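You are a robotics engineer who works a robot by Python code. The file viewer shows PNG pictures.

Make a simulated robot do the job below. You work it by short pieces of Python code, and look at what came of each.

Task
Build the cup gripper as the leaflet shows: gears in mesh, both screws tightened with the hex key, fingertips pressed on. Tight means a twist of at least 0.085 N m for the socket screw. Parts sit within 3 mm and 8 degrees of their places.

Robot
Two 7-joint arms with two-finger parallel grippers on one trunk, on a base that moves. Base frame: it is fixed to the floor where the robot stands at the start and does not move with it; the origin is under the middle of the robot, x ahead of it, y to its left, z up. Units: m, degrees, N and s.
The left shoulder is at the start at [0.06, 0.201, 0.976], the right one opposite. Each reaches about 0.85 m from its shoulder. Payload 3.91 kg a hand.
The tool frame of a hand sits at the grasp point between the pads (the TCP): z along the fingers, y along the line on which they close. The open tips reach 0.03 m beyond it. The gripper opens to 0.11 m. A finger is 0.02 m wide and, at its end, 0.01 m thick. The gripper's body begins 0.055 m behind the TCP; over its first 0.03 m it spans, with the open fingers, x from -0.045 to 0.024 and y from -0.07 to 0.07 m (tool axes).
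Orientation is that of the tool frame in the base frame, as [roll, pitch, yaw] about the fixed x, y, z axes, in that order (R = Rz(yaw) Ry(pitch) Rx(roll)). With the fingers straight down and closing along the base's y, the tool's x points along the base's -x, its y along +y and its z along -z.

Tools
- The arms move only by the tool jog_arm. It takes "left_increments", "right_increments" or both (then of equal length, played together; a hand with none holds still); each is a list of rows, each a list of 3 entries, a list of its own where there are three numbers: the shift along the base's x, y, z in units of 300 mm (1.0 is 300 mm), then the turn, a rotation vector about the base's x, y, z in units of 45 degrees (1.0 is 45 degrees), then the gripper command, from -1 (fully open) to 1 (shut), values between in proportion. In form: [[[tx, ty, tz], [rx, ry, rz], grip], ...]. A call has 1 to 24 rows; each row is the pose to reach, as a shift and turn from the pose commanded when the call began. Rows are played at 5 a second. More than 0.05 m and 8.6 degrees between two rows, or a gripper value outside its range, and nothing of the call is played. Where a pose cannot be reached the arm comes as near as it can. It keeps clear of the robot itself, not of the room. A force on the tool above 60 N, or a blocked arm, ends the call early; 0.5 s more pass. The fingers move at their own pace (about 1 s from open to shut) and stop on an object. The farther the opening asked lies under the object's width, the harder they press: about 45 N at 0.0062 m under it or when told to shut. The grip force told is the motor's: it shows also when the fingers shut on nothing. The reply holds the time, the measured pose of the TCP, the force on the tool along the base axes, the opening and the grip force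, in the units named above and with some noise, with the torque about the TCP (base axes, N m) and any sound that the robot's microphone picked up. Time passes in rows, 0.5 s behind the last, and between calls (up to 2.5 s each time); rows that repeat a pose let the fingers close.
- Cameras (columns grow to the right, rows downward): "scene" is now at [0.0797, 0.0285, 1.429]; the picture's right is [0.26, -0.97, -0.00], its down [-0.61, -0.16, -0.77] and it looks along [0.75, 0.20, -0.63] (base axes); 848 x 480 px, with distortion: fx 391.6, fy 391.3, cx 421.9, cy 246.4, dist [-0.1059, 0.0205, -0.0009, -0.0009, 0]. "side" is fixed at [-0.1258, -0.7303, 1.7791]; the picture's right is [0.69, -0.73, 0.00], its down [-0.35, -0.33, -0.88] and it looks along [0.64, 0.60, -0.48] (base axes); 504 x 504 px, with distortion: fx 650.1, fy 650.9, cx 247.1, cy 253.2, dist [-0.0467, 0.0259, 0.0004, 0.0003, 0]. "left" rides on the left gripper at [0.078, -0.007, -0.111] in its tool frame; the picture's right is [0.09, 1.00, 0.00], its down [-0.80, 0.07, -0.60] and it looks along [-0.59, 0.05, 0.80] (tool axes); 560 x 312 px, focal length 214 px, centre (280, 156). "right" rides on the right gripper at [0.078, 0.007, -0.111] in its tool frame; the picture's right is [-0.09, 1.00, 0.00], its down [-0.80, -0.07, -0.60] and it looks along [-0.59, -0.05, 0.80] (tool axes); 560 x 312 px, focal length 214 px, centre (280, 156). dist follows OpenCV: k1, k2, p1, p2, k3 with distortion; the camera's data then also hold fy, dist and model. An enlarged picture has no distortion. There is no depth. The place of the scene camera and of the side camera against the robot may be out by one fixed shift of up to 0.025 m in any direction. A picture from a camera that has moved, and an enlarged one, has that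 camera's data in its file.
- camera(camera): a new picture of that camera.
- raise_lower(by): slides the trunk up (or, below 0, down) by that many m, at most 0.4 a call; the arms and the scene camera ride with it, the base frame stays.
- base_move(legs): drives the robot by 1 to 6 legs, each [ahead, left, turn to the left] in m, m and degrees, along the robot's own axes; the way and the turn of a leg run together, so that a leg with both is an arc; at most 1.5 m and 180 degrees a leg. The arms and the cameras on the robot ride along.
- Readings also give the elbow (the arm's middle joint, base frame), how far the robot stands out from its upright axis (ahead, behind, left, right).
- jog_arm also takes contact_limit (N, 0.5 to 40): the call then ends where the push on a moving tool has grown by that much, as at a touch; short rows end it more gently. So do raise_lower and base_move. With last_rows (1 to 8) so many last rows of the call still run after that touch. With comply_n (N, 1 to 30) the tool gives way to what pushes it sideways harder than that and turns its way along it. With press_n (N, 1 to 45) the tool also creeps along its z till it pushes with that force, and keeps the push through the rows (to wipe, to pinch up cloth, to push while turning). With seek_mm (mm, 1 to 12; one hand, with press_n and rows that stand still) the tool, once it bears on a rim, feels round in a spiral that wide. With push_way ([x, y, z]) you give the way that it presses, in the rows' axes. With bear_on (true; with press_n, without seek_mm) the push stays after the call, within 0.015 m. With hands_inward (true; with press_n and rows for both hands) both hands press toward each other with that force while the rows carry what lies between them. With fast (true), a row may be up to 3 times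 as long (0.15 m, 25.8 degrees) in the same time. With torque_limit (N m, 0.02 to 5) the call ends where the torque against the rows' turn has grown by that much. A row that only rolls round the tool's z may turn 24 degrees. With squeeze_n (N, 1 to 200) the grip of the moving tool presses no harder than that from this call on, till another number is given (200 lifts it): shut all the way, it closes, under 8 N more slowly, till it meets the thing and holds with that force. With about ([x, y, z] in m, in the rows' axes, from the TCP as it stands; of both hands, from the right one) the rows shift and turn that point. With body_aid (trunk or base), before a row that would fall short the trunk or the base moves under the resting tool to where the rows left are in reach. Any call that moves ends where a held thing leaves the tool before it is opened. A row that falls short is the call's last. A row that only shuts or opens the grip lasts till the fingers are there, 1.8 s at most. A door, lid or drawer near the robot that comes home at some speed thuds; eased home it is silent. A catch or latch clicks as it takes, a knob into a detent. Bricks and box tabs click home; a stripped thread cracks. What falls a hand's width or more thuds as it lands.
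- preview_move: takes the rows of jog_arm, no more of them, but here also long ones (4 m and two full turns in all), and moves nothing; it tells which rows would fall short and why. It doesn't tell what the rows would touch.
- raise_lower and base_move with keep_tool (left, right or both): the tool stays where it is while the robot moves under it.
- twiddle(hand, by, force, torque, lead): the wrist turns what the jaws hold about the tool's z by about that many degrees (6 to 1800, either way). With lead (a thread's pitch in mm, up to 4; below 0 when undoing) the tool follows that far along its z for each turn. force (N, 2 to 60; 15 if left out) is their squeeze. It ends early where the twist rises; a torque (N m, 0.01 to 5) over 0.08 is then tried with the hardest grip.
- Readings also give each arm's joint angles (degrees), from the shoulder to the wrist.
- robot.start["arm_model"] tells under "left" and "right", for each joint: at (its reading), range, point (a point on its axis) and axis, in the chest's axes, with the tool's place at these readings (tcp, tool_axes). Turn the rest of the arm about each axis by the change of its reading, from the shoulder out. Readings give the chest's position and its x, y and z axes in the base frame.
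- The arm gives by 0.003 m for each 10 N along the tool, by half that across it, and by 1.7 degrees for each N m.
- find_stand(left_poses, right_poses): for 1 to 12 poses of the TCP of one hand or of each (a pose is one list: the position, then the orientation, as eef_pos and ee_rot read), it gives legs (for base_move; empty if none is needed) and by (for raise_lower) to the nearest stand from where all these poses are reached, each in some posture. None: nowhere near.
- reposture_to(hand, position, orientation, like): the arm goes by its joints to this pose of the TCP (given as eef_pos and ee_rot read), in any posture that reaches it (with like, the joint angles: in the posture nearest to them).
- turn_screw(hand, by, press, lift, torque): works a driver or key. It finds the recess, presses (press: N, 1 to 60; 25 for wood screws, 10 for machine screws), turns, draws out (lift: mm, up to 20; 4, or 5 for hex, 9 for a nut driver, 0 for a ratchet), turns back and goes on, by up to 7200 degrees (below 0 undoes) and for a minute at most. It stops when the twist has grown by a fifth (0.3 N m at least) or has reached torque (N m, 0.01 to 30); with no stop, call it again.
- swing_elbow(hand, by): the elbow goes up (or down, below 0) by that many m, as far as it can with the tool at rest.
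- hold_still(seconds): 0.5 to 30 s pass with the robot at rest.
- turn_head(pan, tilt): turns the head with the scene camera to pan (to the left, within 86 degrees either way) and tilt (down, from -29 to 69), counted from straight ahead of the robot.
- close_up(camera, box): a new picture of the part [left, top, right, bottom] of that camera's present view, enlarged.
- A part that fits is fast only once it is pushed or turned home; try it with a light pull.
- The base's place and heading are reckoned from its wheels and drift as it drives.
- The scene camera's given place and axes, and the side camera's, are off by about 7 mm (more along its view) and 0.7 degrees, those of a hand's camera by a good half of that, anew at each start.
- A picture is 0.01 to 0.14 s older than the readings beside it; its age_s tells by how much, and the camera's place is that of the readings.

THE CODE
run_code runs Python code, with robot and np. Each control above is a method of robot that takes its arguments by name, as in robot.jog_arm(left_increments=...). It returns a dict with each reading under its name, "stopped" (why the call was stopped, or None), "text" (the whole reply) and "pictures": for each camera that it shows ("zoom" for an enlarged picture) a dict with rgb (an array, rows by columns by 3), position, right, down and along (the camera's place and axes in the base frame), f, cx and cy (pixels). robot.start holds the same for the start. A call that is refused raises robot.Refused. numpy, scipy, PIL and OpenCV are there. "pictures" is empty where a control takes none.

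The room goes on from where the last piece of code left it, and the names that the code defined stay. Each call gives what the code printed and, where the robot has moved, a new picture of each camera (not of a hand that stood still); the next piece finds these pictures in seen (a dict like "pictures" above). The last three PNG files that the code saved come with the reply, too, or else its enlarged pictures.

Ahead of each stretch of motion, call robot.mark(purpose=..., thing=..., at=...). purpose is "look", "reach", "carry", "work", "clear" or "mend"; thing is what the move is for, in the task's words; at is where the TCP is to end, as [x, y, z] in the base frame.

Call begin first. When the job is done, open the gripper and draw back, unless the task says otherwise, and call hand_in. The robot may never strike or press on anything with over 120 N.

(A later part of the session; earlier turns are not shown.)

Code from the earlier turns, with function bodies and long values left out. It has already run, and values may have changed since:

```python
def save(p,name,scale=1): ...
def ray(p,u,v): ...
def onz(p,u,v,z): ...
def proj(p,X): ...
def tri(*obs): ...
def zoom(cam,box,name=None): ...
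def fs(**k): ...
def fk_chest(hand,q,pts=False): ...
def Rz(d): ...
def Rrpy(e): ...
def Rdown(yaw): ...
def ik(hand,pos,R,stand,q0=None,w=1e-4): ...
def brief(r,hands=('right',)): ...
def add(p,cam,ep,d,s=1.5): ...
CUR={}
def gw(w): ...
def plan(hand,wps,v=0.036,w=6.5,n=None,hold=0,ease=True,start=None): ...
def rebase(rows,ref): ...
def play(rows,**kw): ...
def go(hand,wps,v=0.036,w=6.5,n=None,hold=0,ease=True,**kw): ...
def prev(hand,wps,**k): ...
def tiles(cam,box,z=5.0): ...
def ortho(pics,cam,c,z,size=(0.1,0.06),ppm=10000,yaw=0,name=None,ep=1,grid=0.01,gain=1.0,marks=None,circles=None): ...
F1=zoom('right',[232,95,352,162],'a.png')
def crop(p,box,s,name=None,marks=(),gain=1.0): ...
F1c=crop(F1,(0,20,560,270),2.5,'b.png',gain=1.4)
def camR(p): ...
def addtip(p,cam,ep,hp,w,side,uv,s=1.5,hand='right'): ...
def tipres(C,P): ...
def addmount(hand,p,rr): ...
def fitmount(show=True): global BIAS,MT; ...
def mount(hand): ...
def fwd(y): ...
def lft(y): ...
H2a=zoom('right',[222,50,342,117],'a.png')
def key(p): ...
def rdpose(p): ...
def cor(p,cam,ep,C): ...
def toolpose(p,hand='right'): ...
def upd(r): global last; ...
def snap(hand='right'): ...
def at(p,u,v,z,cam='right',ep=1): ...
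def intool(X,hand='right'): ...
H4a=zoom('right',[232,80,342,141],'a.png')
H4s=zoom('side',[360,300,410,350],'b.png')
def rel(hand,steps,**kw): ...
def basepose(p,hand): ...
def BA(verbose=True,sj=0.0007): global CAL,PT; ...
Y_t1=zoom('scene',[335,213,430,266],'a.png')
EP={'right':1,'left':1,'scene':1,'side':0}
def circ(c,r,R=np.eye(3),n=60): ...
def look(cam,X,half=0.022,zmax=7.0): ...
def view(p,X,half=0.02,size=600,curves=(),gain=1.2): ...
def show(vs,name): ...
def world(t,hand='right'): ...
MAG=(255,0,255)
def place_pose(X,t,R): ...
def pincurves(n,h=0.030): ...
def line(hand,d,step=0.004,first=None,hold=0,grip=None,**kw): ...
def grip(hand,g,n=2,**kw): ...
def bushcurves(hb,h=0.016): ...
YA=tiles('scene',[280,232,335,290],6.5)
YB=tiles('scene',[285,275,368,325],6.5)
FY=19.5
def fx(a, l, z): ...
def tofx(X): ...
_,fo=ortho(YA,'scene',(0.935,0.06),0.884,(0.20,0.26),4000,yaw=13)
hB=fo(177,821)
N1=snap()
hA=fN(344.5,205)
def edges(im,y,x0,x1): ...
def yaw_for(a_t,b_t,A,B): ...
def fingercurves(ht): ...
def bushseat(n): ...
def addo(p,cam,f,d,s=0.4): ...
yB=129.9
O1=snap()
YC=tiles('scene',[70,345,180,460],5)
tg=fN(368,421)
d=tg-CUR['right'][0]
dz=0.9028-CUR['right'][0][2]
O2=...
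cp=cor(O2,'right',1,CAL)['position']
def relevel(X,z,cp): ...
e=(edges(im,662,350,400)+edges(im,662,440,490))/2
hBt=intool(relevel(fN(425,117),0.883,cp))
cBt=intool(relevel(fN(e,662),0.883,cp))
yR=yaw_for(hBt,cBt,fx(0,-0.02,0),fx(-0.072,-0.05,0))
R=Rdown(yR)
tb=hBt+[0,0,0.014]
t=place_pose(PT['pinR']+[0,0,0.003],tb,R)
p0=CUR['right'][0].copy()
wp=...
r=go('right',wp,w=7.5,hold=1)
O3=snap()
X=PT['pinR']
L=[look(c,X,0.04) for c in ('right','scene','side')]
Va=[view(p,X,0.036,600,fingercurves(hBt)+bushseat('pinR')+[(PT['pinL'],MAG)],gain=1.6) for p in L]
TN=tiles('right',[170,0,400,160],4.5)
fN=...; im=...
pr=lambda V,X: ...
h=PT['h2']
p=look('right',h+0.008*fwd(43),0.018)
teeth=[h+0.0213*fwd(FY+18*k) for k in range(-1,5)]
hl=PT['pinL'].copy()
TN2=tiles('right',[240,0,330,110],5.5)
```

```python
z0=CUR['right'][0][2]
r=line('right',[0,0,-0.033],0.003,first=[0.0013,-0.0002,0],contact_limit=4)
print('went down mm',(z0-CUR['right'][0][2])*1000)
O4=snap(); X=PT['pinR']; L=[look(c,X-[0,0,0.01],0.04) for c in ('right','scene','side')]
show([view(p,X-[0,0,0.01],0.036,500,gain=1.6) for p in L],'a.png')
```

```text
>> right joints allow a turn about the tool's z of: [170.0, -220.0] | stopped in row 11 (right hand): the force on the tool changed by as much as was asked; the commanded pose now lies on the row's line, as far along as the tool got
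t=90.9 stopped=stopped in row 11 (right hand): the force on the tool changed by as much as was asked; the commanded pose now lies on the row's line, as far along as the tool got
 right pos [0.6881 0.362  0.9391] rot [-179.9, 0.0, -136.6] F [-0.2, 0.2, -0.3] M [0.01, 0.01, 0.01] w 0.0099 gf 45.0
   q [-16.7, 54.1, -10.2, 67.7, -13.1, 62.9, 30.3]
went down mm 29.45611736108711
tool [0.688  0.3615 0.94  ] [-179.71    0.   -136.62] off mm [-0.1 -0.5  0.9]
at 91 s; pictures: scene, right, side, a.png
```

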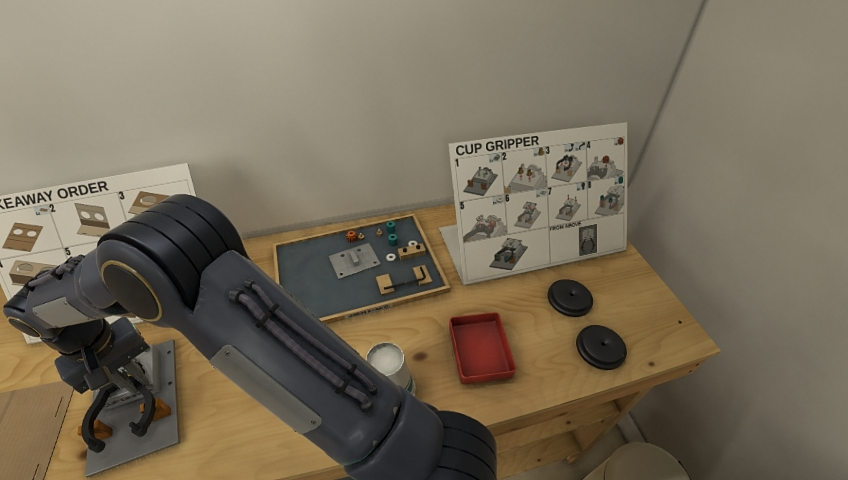

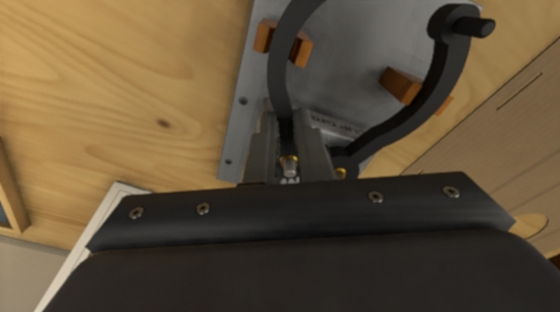

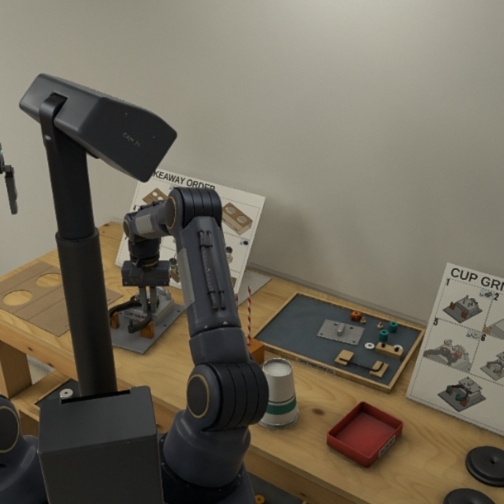

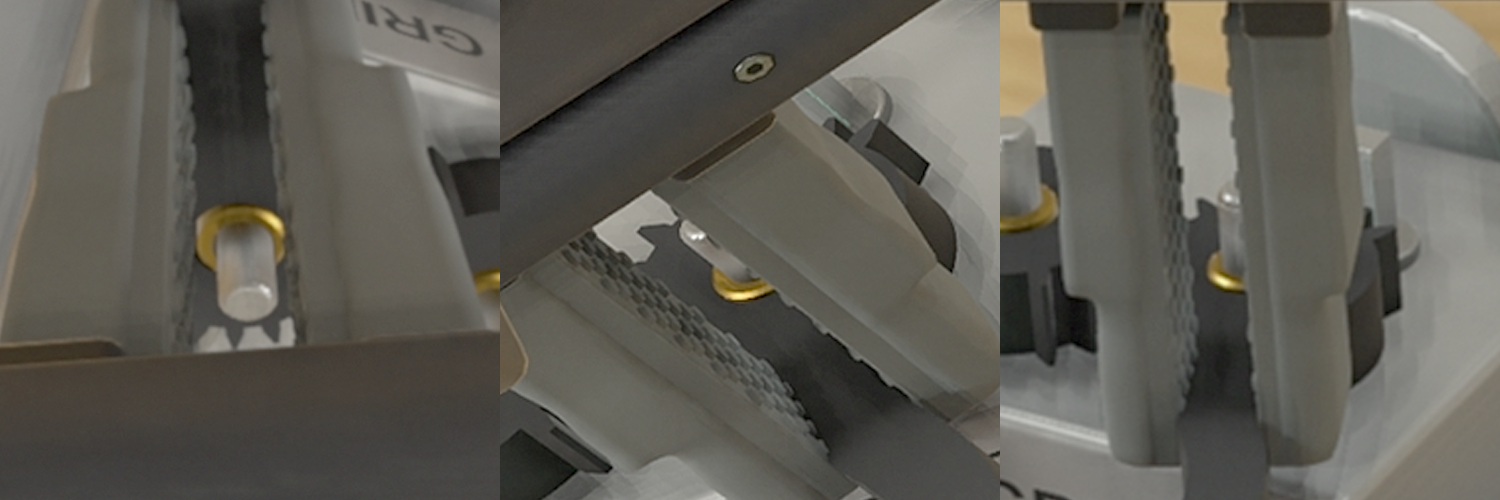

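```python
Yp=look('scene',PT['pinion'],0.02); Sp=look('side',PT['pinion'],0.02)
c=lambda p,cam: cor(p,cam,EP[cam],CAL)
print('peg1',tri((c(H4a,'right'),430,136),(c(H2a,'right'),412,208),(c(Y_t1,'scene'),233,189),(c(H4s,'side'),34,177),(c(F1c,'right'),686,301)))
pg=tri((c(H4a,'right'),430,136),(c(H2a,'right'),412,208),(c(Y_t1,'scene'),233,189),(c(H4s,'side'),34,177))[0]
X=PT['pinion']; print(X)
cur=[circ(X,0.009,n=30),(circ(X-[0,0,0.004],0.0138,n=36),MAG),(circ(X-[0,0,0.018],0.0138,n=36),MAG),pg]
show([view(Yp,X-[0,0.008,0.005],0.026,800,cur),view(Sp,X-[0,0.008,0.005],0.026,800,cur)],'a.png')
ortho([F1],'right',X,X[2],(0.05,0.05),14000,yaw=-4,name='b.png',marks=[X,pg],circles=[(pg,0.0028)])
ortho([Yp],'scene',X,X[2],(0.05,0.05),14000,yaw=-4,name='c.png',marks=[X,pg],circles=[(pg,0.0028)])
```

```text
peg1 (array([ 1.0583, -0.0159,  0.8848]), [0.0004, 0.0003, 0.0002, 0.0001, 0.0003])
[1.059  0.0066 0.8875]
at 91 s; pictures: a.png, b.png, c.png
```

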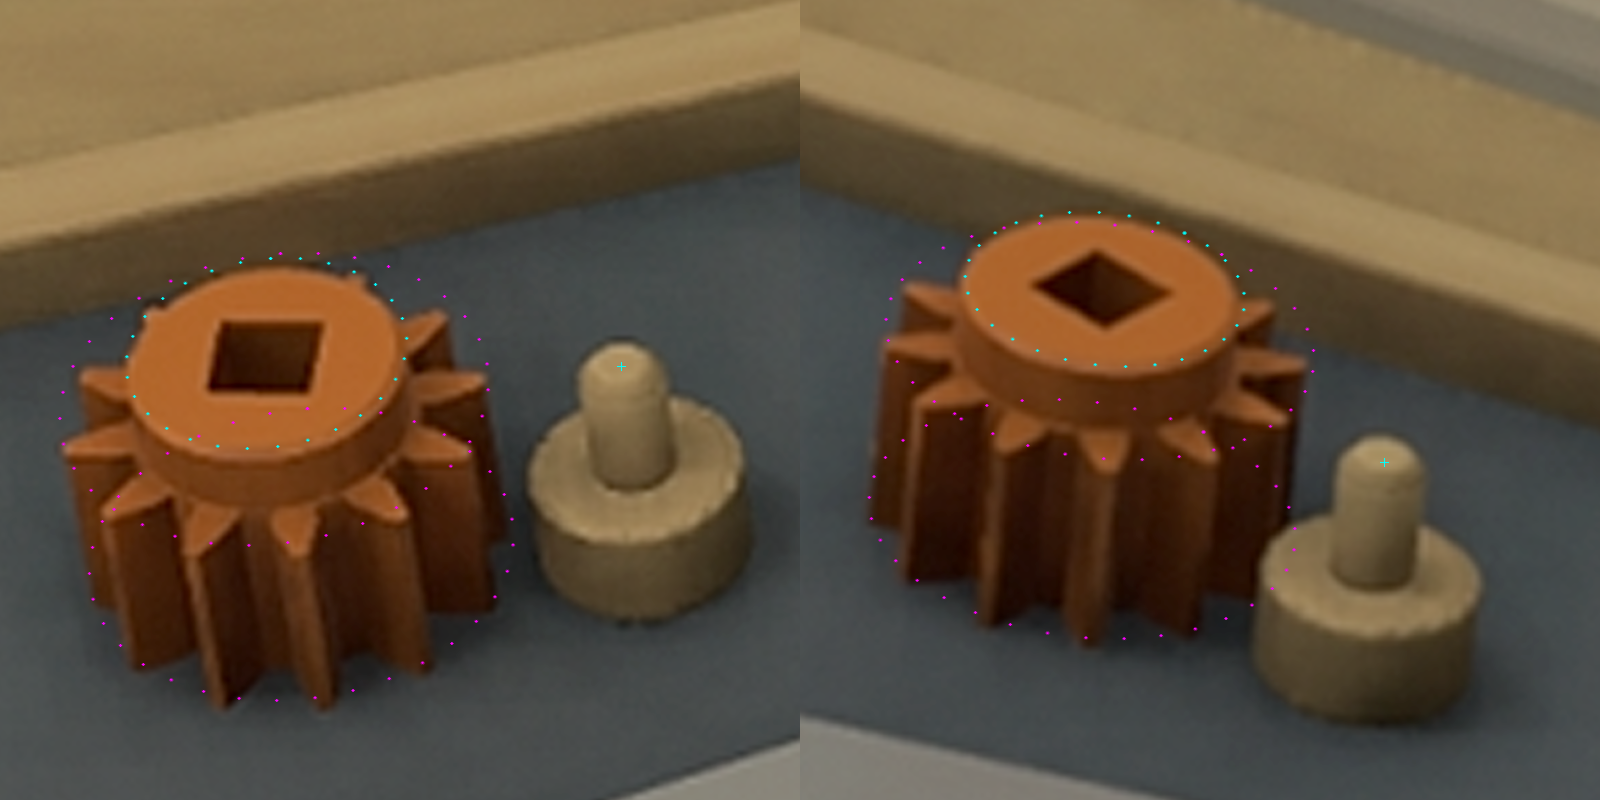

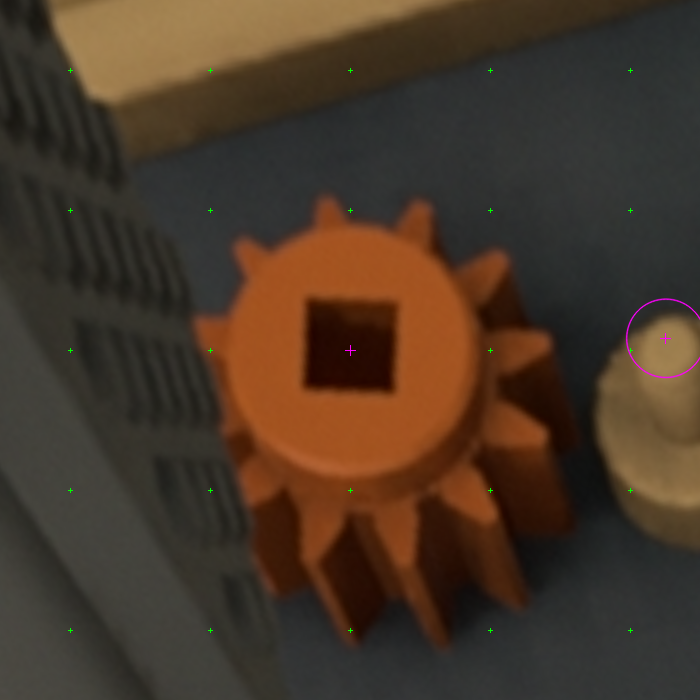

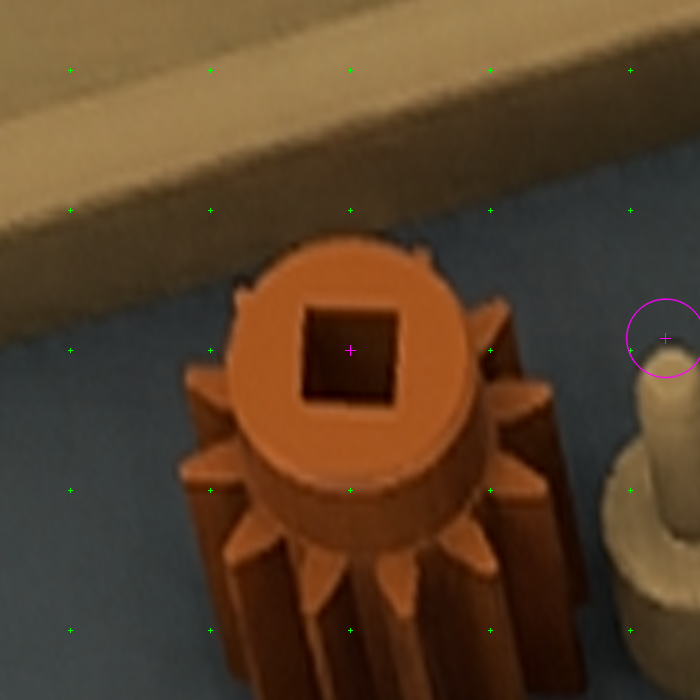

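```python
p0=CUR['right'][0].copy()
robot.mark(purpose='clear',thing='right geared finger',at=(p0+[0,0,0.05]).tolist())
r=rel('right',[([0,0,0],None,gw(0.0208))]*2+[([0,0,z],None,None) for z in (0.004,0.014,0.03,0.05)])
yP=-7.0; X=PT['pinion']; t=X-0.003*fwd(yP)+[0,0,0.037]
robot.mark(purpose='reach',thing='pinion',at=(t-[0,0,0.011]).tolist())
wp=[([0.74,0.33,1.06],Rdown(32),None),([0.86,0.19,1.085],Rdown(15),None),([1.0,0.05,1.02],Rdown(-2),None),(t+[-0.008,0.004,0.035],Rdown(yP),None),(t,Rdown(yP),None)]
r=go('right',wp,hold=1)
P1=snap(); Pa=look('right',X,0.03)
im,fP=ortho([Pa],'right',X,X[2],(0.07,0.05),14000,yaw=yP,name='a.png',marks=[X,pg,CUR['right'][0]],circles=[(pg,0.0027),(X,0.009)],gain=1.3)
YC=tiles('scene',[70,345,180,460],5)
ortho(YC,'scene',fx(-0.04,0,0),0.9186,(0.16,0.2),5000,yaw=FY,name='b.png',gain=1.6,marks=[PT['pinL'],PT['pinR'],fx(-0.072,0.05,0),fx(-0.072,-0.05,0)])
Yf=look('scene',fx(0.016,-0.01,0.92),0.03)
ortho(Yf,'scene',fx(0.016,-0.01,0),0.9186,(0.07,0.08),11000,yaw=FY,name='c.png',gain=1.8,grid=0)
```

```text
>> right joints allow a turn about the tool's z of: [170.0, -220.0]
t=93.0 stopped=None
 right pos [0.6885 0.3626 0.9899] rot [-179.9, 0.0, -136.6] F [-0.6, 0.0, 0.5] M [0.0, -0.01, 0.01] w 0.0209 gf 0.0
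   q [-18.3, 50.6, -10.1, 65.0, -12.9, 69.5, 30.0]
  >> right joints allow a turn about the tool's z of: [160.0, -200.0]
t=98.4 stopped=None
 right pos [1.0552 0.0079 0.9237] rot [-179.8, -0.4, 172.7] F [0.2, -0.2, -0.2] M [0.01, -0.03, 0.03] w 0.0209 gf 0.1
   q [32.6, 51.3, -21.6, 44.0, 2.6, 72.7, 19.2]
tool [1.0547 0.0073 0.9239] [-179.91   -0.32  172.74] off mm [-0.5 -0.6  0.2]
at 98 s; pictures: scene, right, side, a.png, b.png, c.png
```

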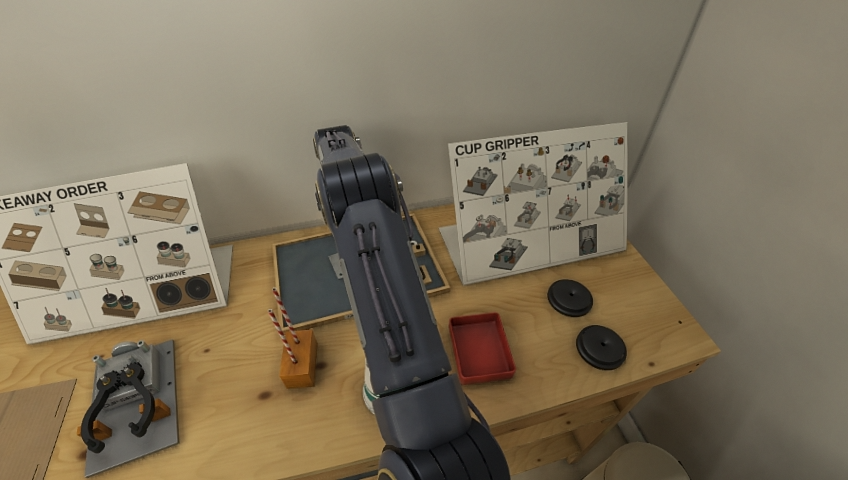

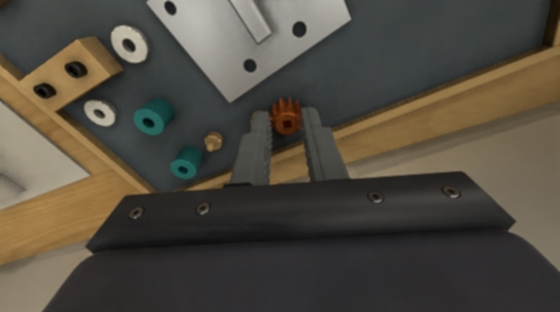

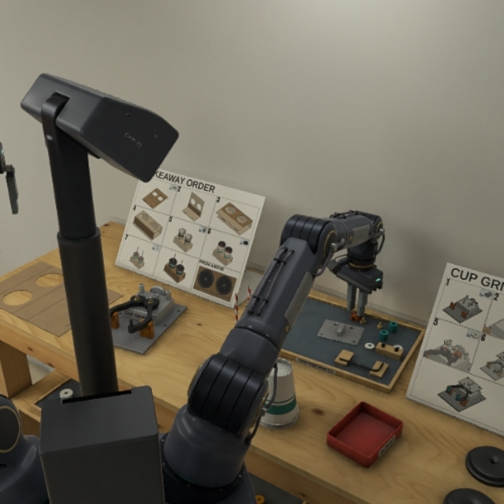

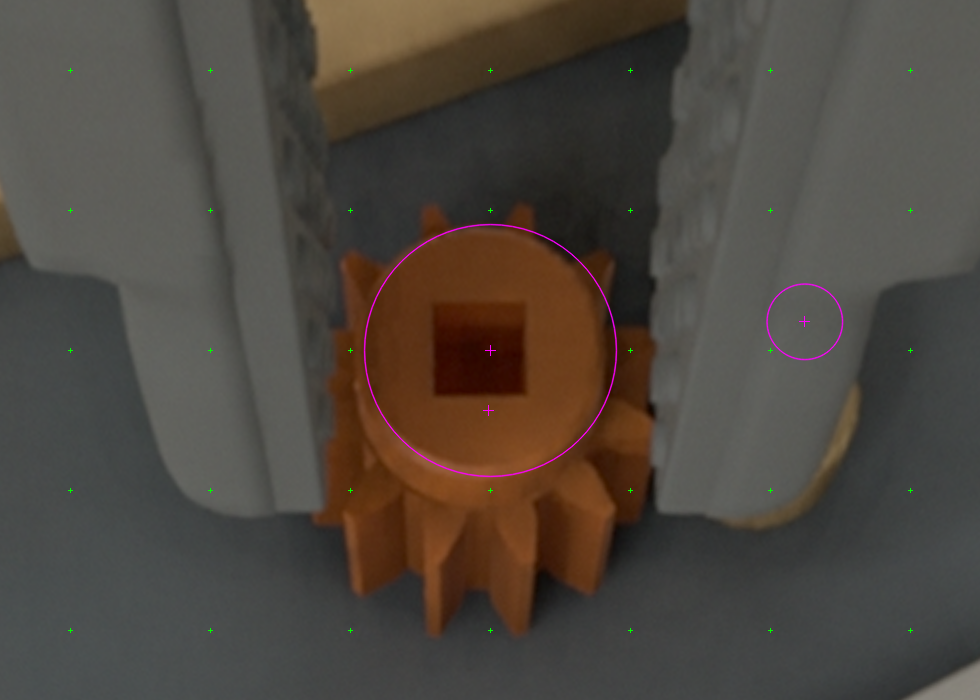

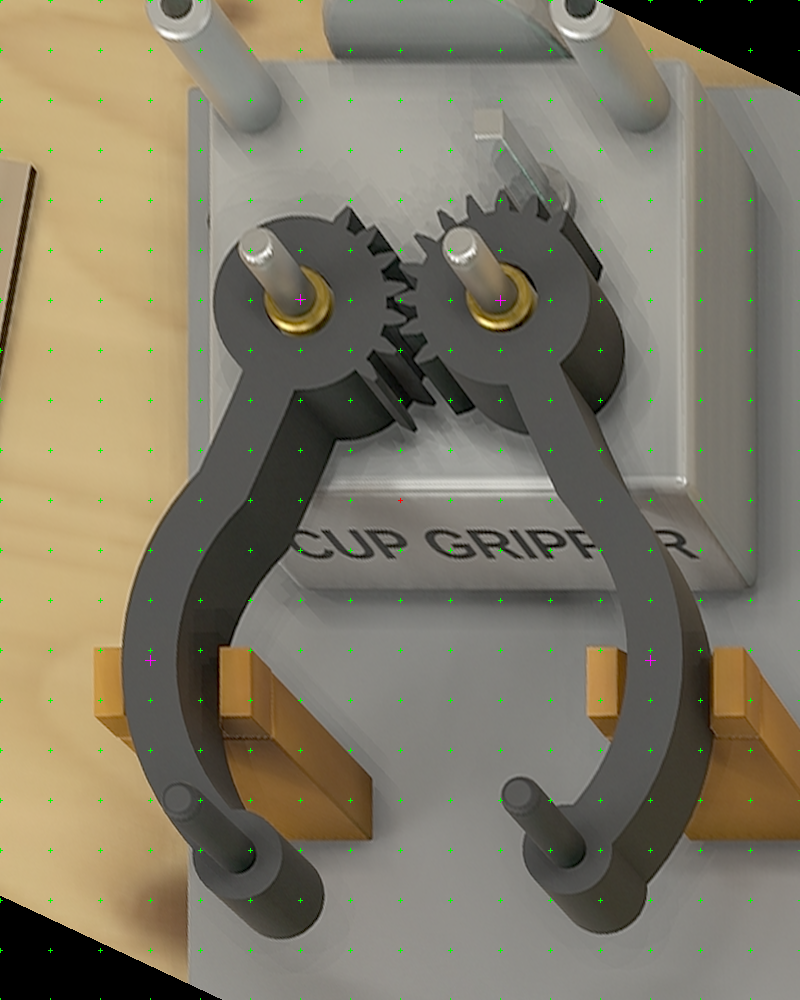

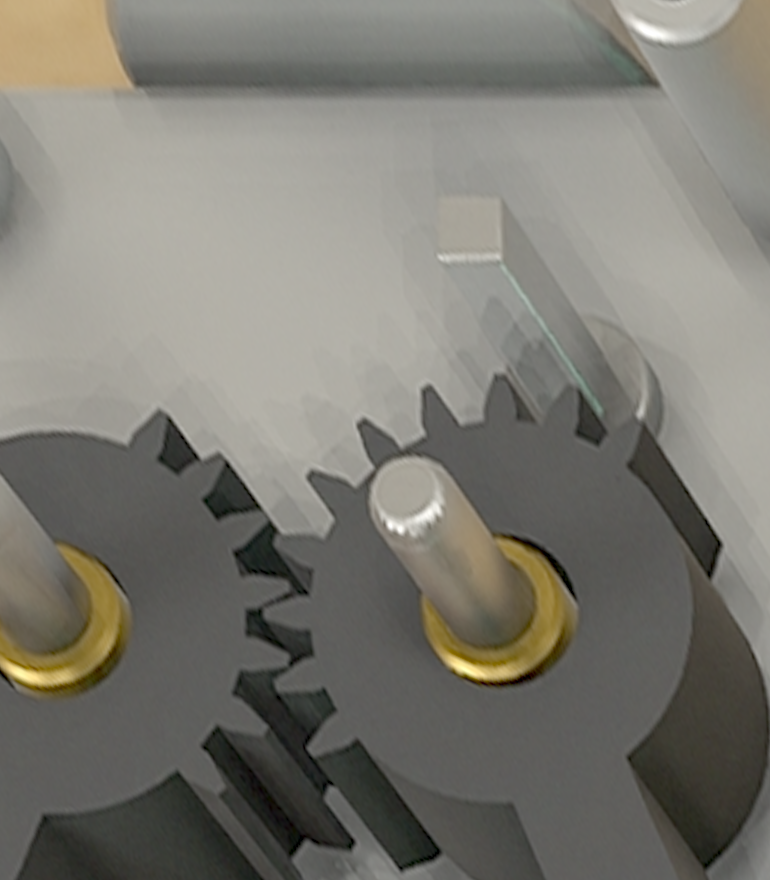

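```python
dz=0.9133-CUR['right'][0][2]
r=line('right',[0,0,dz],0.0025,first=0.001*lft(yP)+0.0008*fwd(yP),contact_limit=2.5,hold=1)
P2=snap(); Pa=look('right',X,0.03); Ps=look('side',X,0.02)
im,fP=ortho([Pa],'right',X,X[2],(0.07,0.05),12000,yaw=yP,name='a.png',marks=[X,pg,CUR['right'][0]],circles=[(pg,0.0027),(X,0.009)],gain=1.3)
show([view(Ps,X-[0,0.005,0.003],0.026,700)],'b.png')
```

```text
>> right joints allow a turn about the tool's z of: [160.0, -200.0] | stopped in row 6 (right hand): the force on the tool changed by as much as was asked; the commanded pose now lies on the row's line, as far along as the tool got
t=100.1 stopped=stopped in row 6 (right hand): the force on the tool changed by as much as was asked; the commanded pose now lies on the row's line, as far along as the tool got
 right pos [1.0569 0.0096 0.9161] rot [-179.8, -0.4, 172.7] F [0.3, 0.4, 0.5] M [-0.01, -0.03, -0.02] w 0.0209 gf 0.0
   q [33.0, 52.6, -21.4, 43.1, 2.8, 72.3, 19.3]
tool [1.0564 0.009  0.9159] [-179.79   -0.54  172.65] off mm [-0.5 -0.6 -0.2]
at 100 s; pictures: scene, right, side, a.png, b.png
```

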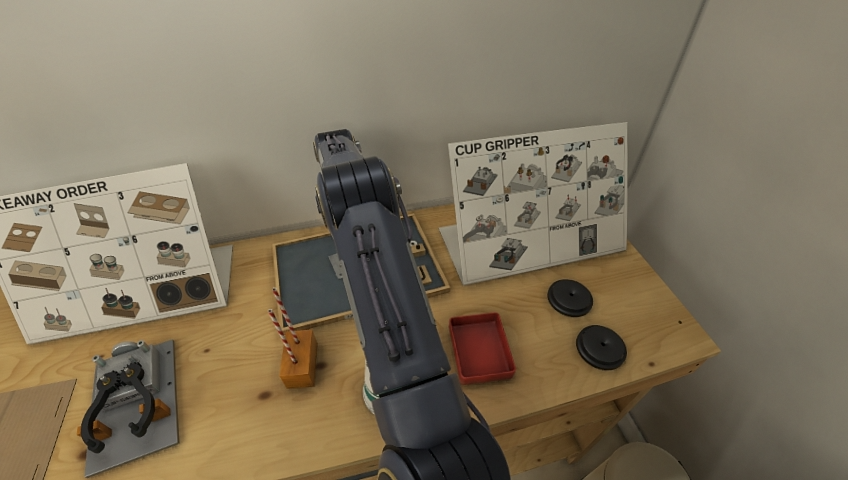

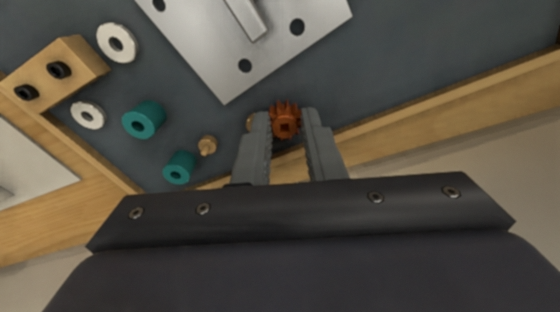

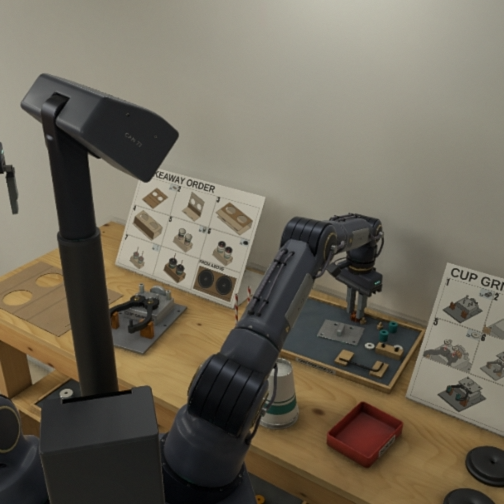

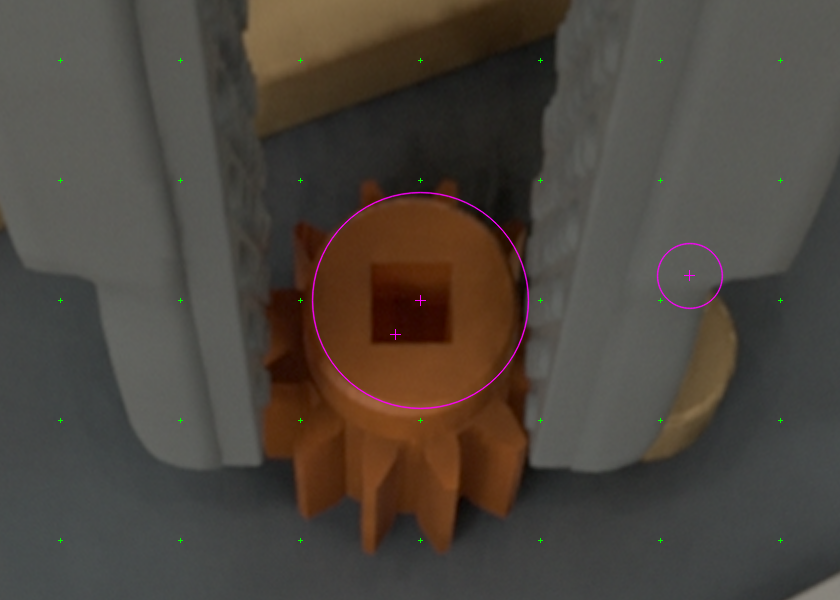

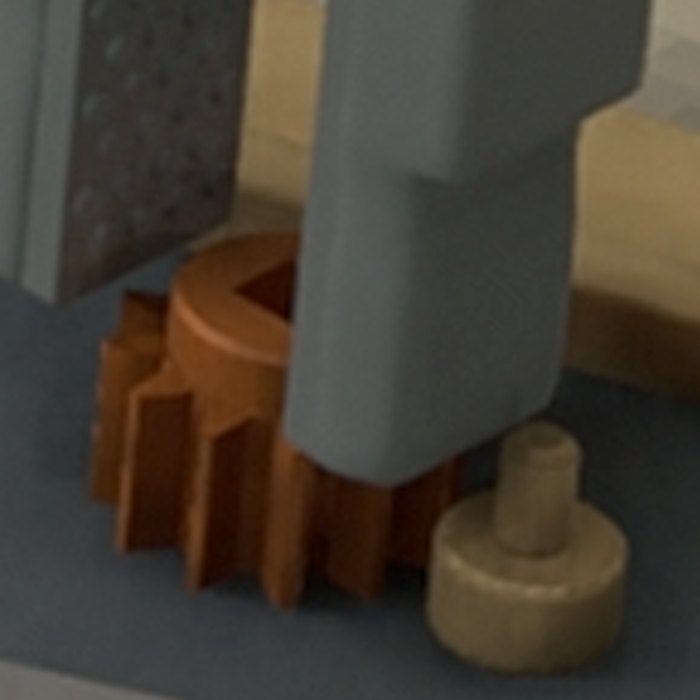

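```python
def tipcurves(w,hand='right',z=0.03):
    out=[]
    for s in(-1,1):
        for y in (w/2+0.001,):
            out.append(np.array([world([x,s*y,z],hand) for x in np.linspace(-.01,.01,11)]))
        out.append(np.array([world([0.01,s*y,z],hand) for y in np.linspace(w/2+.001,w/2+0.01,6)]))
    return out
Xo=fP(411.5,303.5); print(Xo,intool(Xo))
tips=np.array([Xo-[0,0,0.0045]+0.0135*fwd(yP+15+30*k) for k in range(12)])
cur=tipcurves(0.0209)+[(circ(Xo,0.009,n=30),MAG),(tips,(255,255,0)),pg]
show([view(Ps,X-[0,0.005,0.003],0.026,800,cur),view(Pa,X,0.026,800,cur)],'b.png')
```

```text
[1.0588 0.0074 0.8875] [-0.0028 -0.0012  0.0284]
at 100 s; pictures: b.png
```

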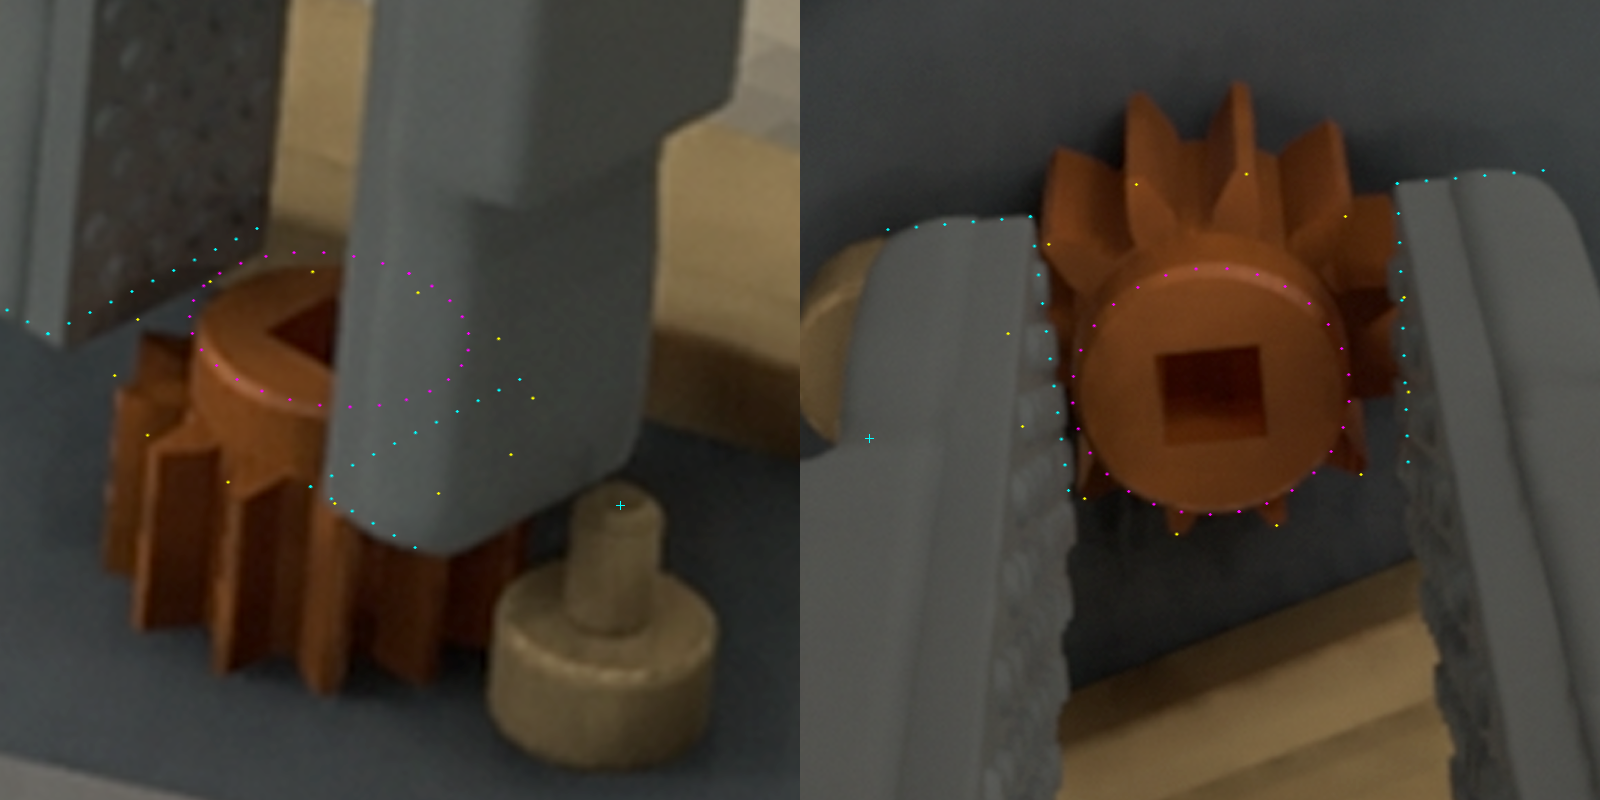

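```python
l=lft(yP)
r=rel('right',[(0.0012*l+[0,0,0.0002],None,None),(0.0024*l+[0,0,0.0002],None,None),(0.0024*l,None,None),(0.0016*l+[0,0,-0.001],None,None),(0.0014*l+[0,0,-0.0024],None,None),(0.0014*l+[0,0,-0.0024],None,None)],contact_limit=3)
P3=snap(); Pa=look('right',X,0.03); Ps=look('side',X,0.02)
im,fP=ortho([Pa],'right',X,X[2],(0.07,0.05),12000,yaw=yP,name='a.png',marks=[X,pg,CUR['right'][0]],circles=[(pg,0.0027),(X,0.009)],gain=1.3)
show([view(Ps,X-[0,0.005,0.003],0.026,700,tipcurves(0.0209))],'b.png')
```

```text
>> right joints allow a turn about the tool's z of: [160.0, -200.0]
t=101.5 stopped=None
 right pos [1.0572 0.0102 0.9122] rot [-179.9, -0.4, 172.8] F [-0.1, -0.6, -0.5] M [-0.01, -0.01, 0.02] w 0.0209 gf 0.8
   q [32.9, 52.7, -21.4, 43.2, 2.8, 72.0, 19.4]
tool [1.0563 0.0094 0.9134] [-179.93   -0.36  172.63] off mm [-0.9 -0.8  1.2]
at 102 s; pictures: scene, side, a.png, b.png
```

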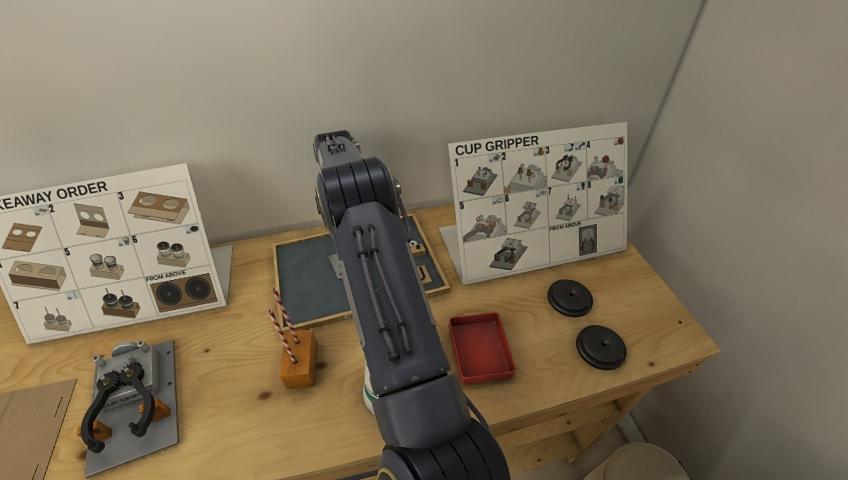

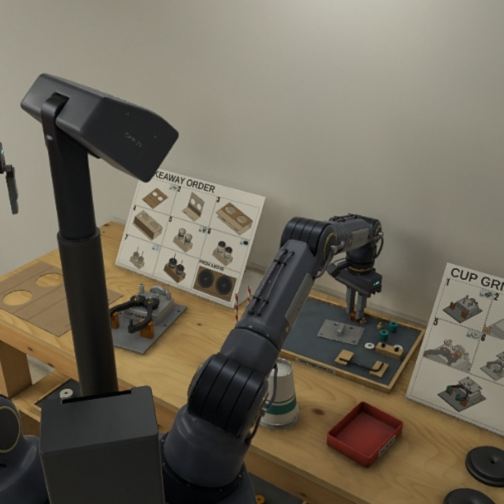

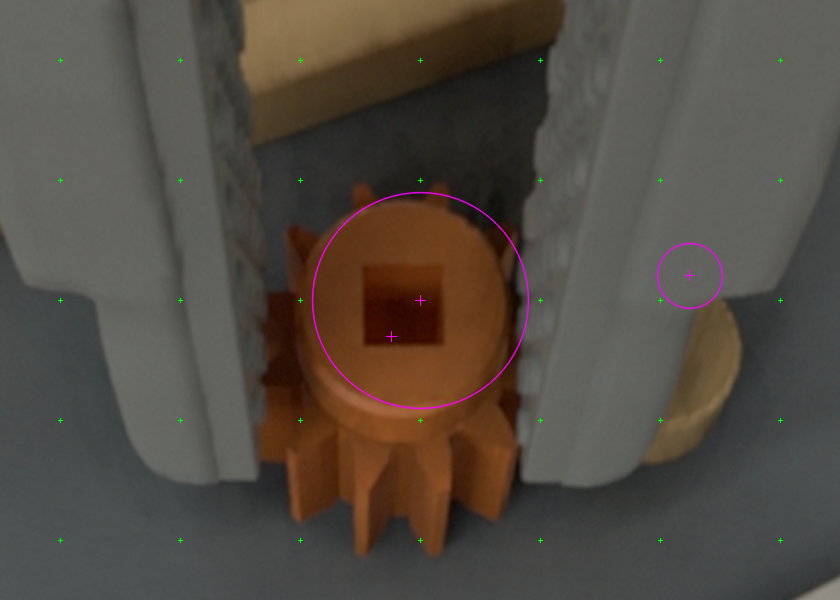

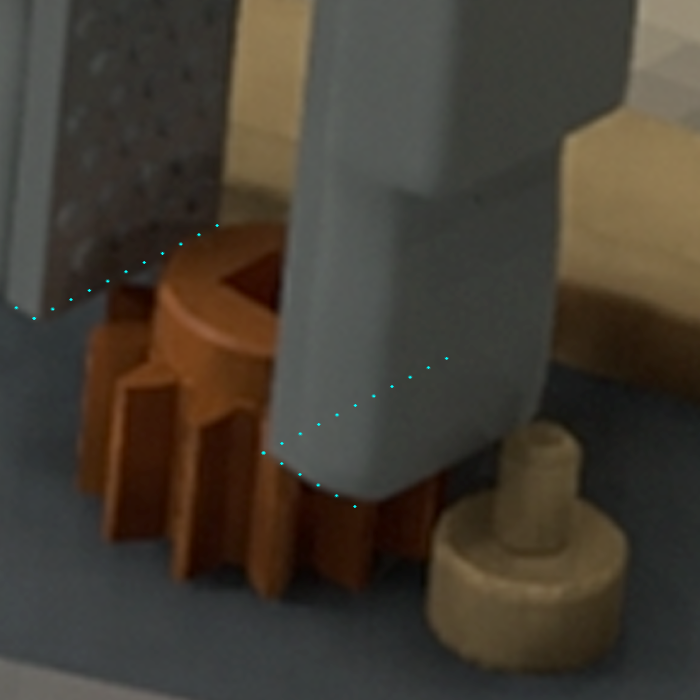

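```python
r=grip('right',1,squeeze_n=25)
P4=snap(); Pa=look('right',X,0.03)
im,fP=ortho([Pa],'right',X,X[2],(0.05,0.05),14000,yaw=yP,name='a.png',marks=[X,CUR['right'][0]],gain=1.3)
```

```text
>> right joints allow a turn about the tool's z of: [160.0, -200.0]
t=102.7 stopped=None
 right pos [1.0576 0.01   0.9123] rot [-179.9, -0.6, 172.7] F [-0.5, 1.1, 1.1] M [-0.03, -0.02, 0.02] w 0.0165 gf 21.2
   q [33.1, 52.9, -21.3, 42.7, 2.9, 72.4, 19.3]
tool [1.0573 0.0096 0.913 ] [-179.79   -0.44  172.73] off mm [-0.3 -0.4  0.7]
at 103 s; pictures: scene, right, side, a.png
```

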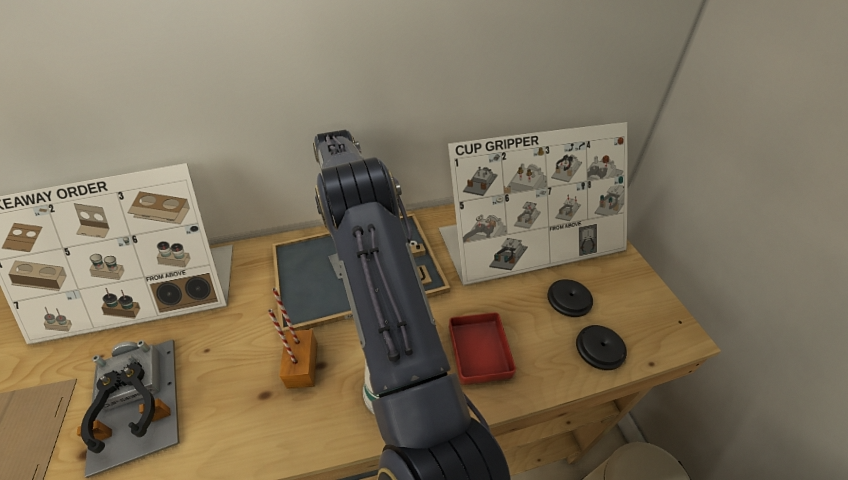

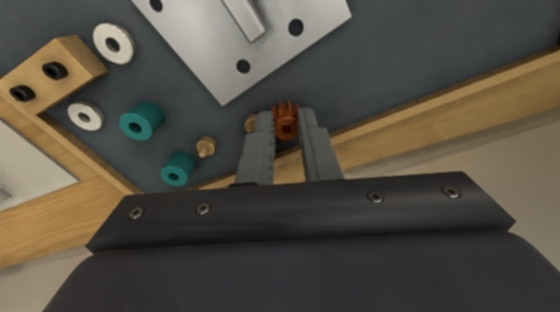

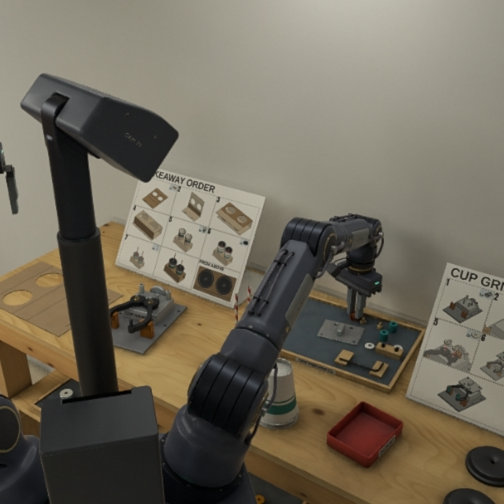

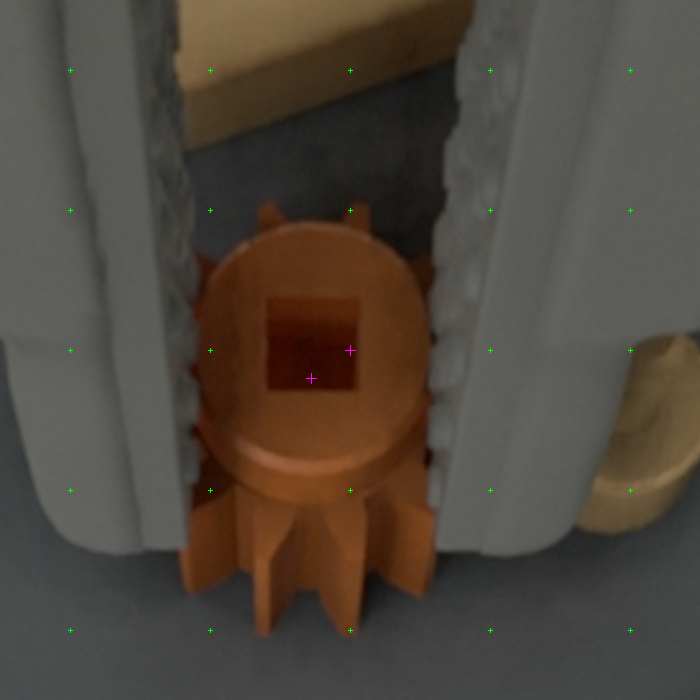

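```python
hp=intool(fP(313,343.5)); print(hp); tb=hp+[0,0,0.018]
SH=fx(0.032,-0.02,PT['shaft'][2]); print(SH,PT['shaft'])
R=Rdown(19.8); t=place_pose(SH+[0,0,0.005],tb,R); p0=CUR['right'][0].copy()
robot.mark(purpose='carry',thing='pinion onto the square shaft',at=(t-[0,0,0.022]).tolist())
wp=[(p0+[-0.002,0.001,0.035],None,None),([0.99,0.06,1.02],Rdown(0),None),([0.87,0.18,1.085],Rdown(10),None),([0.77,0.34,1.05],R,None),(t+[0.002,-0.003,0.03],R,None),(t,R,None)]
r=go('right',wp,hold=1)
P5=snap()
def sq(c,s,yaw,n=6):
    cs=[c+s/2*(a*fwd(yaw)+b*lft(yaw)) for a,b in((1,1),(1,-1),(-1,-1),(-1,1),(1,1))]
    return np.vstack([np.linspace(cs[i],cs[i+1],n) for i in range(4)])
def pincur():
    y=np.degrees(np.arctan2(-CUR['right'][1][1,0],-CUR['right'][1][0,0]))-0.3
    return [sq(world(hp),0.0065,y),np.array([world(tb)+0.0135*fwd(y+15+30*k) for k in range(12)]),np.array([world(hp+[0,0,0.0045])+0.0135*fwd(y+15+30*k) for k in range(12)])]
print('err mm',(world(tb)-SH)*1000)
L=[look(c,SH,0.036) for c in ('right','scene','side')]
fixcur=[(sq(SH,0.006,FY),MAG),(sq(SH-[0,0,0.01],0.006,FY),MAG),(PT['pinR'],MAG),(PT['postR'],MAG),(PT['pinL'],MAG),(circ(PT['pinR']-[0,0,0.001],0.004,n=20),MAG)]
Va=[view(p,SH,0.034,640,pincur()+fixcur,gain=1.4) for p in L]; show(Va,'a.png')
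TN=tiles('right',[200,20,400,160],5)
im,fN=ortho(TN,'right',fx(0.005,-0.01,0),PT['pinR'][2],(0.10,0.08),10000,yaw=FY,name='b.png',gain=1.5,marks=[PT['pinL'],PT['pinR']],circles=[(PT['pinR'],0.0033),(PT['pinL'],0.0033)])
```

```text
[-0.0027 -0.      0.0255]
[0.7379 0.3921 0.922 ] [0.7382 0.3924 0.922 ]
  >> right joints allow a turn about the tool's z of: [140.0, -230.0]
t=108.1 stopped=None
 right pos [0.7349 0.3914 0.97  ] rot [179.7, 0.2, -159.9] F [1.3, 1.3, 0.5] M [0.0, 0.02, 0.0] w 0.0165 gf 21.8
   q [-14.9, 59.5, -14.3, 49.9, -8.0, 73.7, 46.5]
tool [0.7351 0.3909 0.9707] [ 179.86    0.27 -160.18] off mm [ 0.2 -0.5  0.7]
err mm [-0.1245 -0.1118  5.3103]
at 108 s; pictures: scene, right, side, a.png, b.png
```

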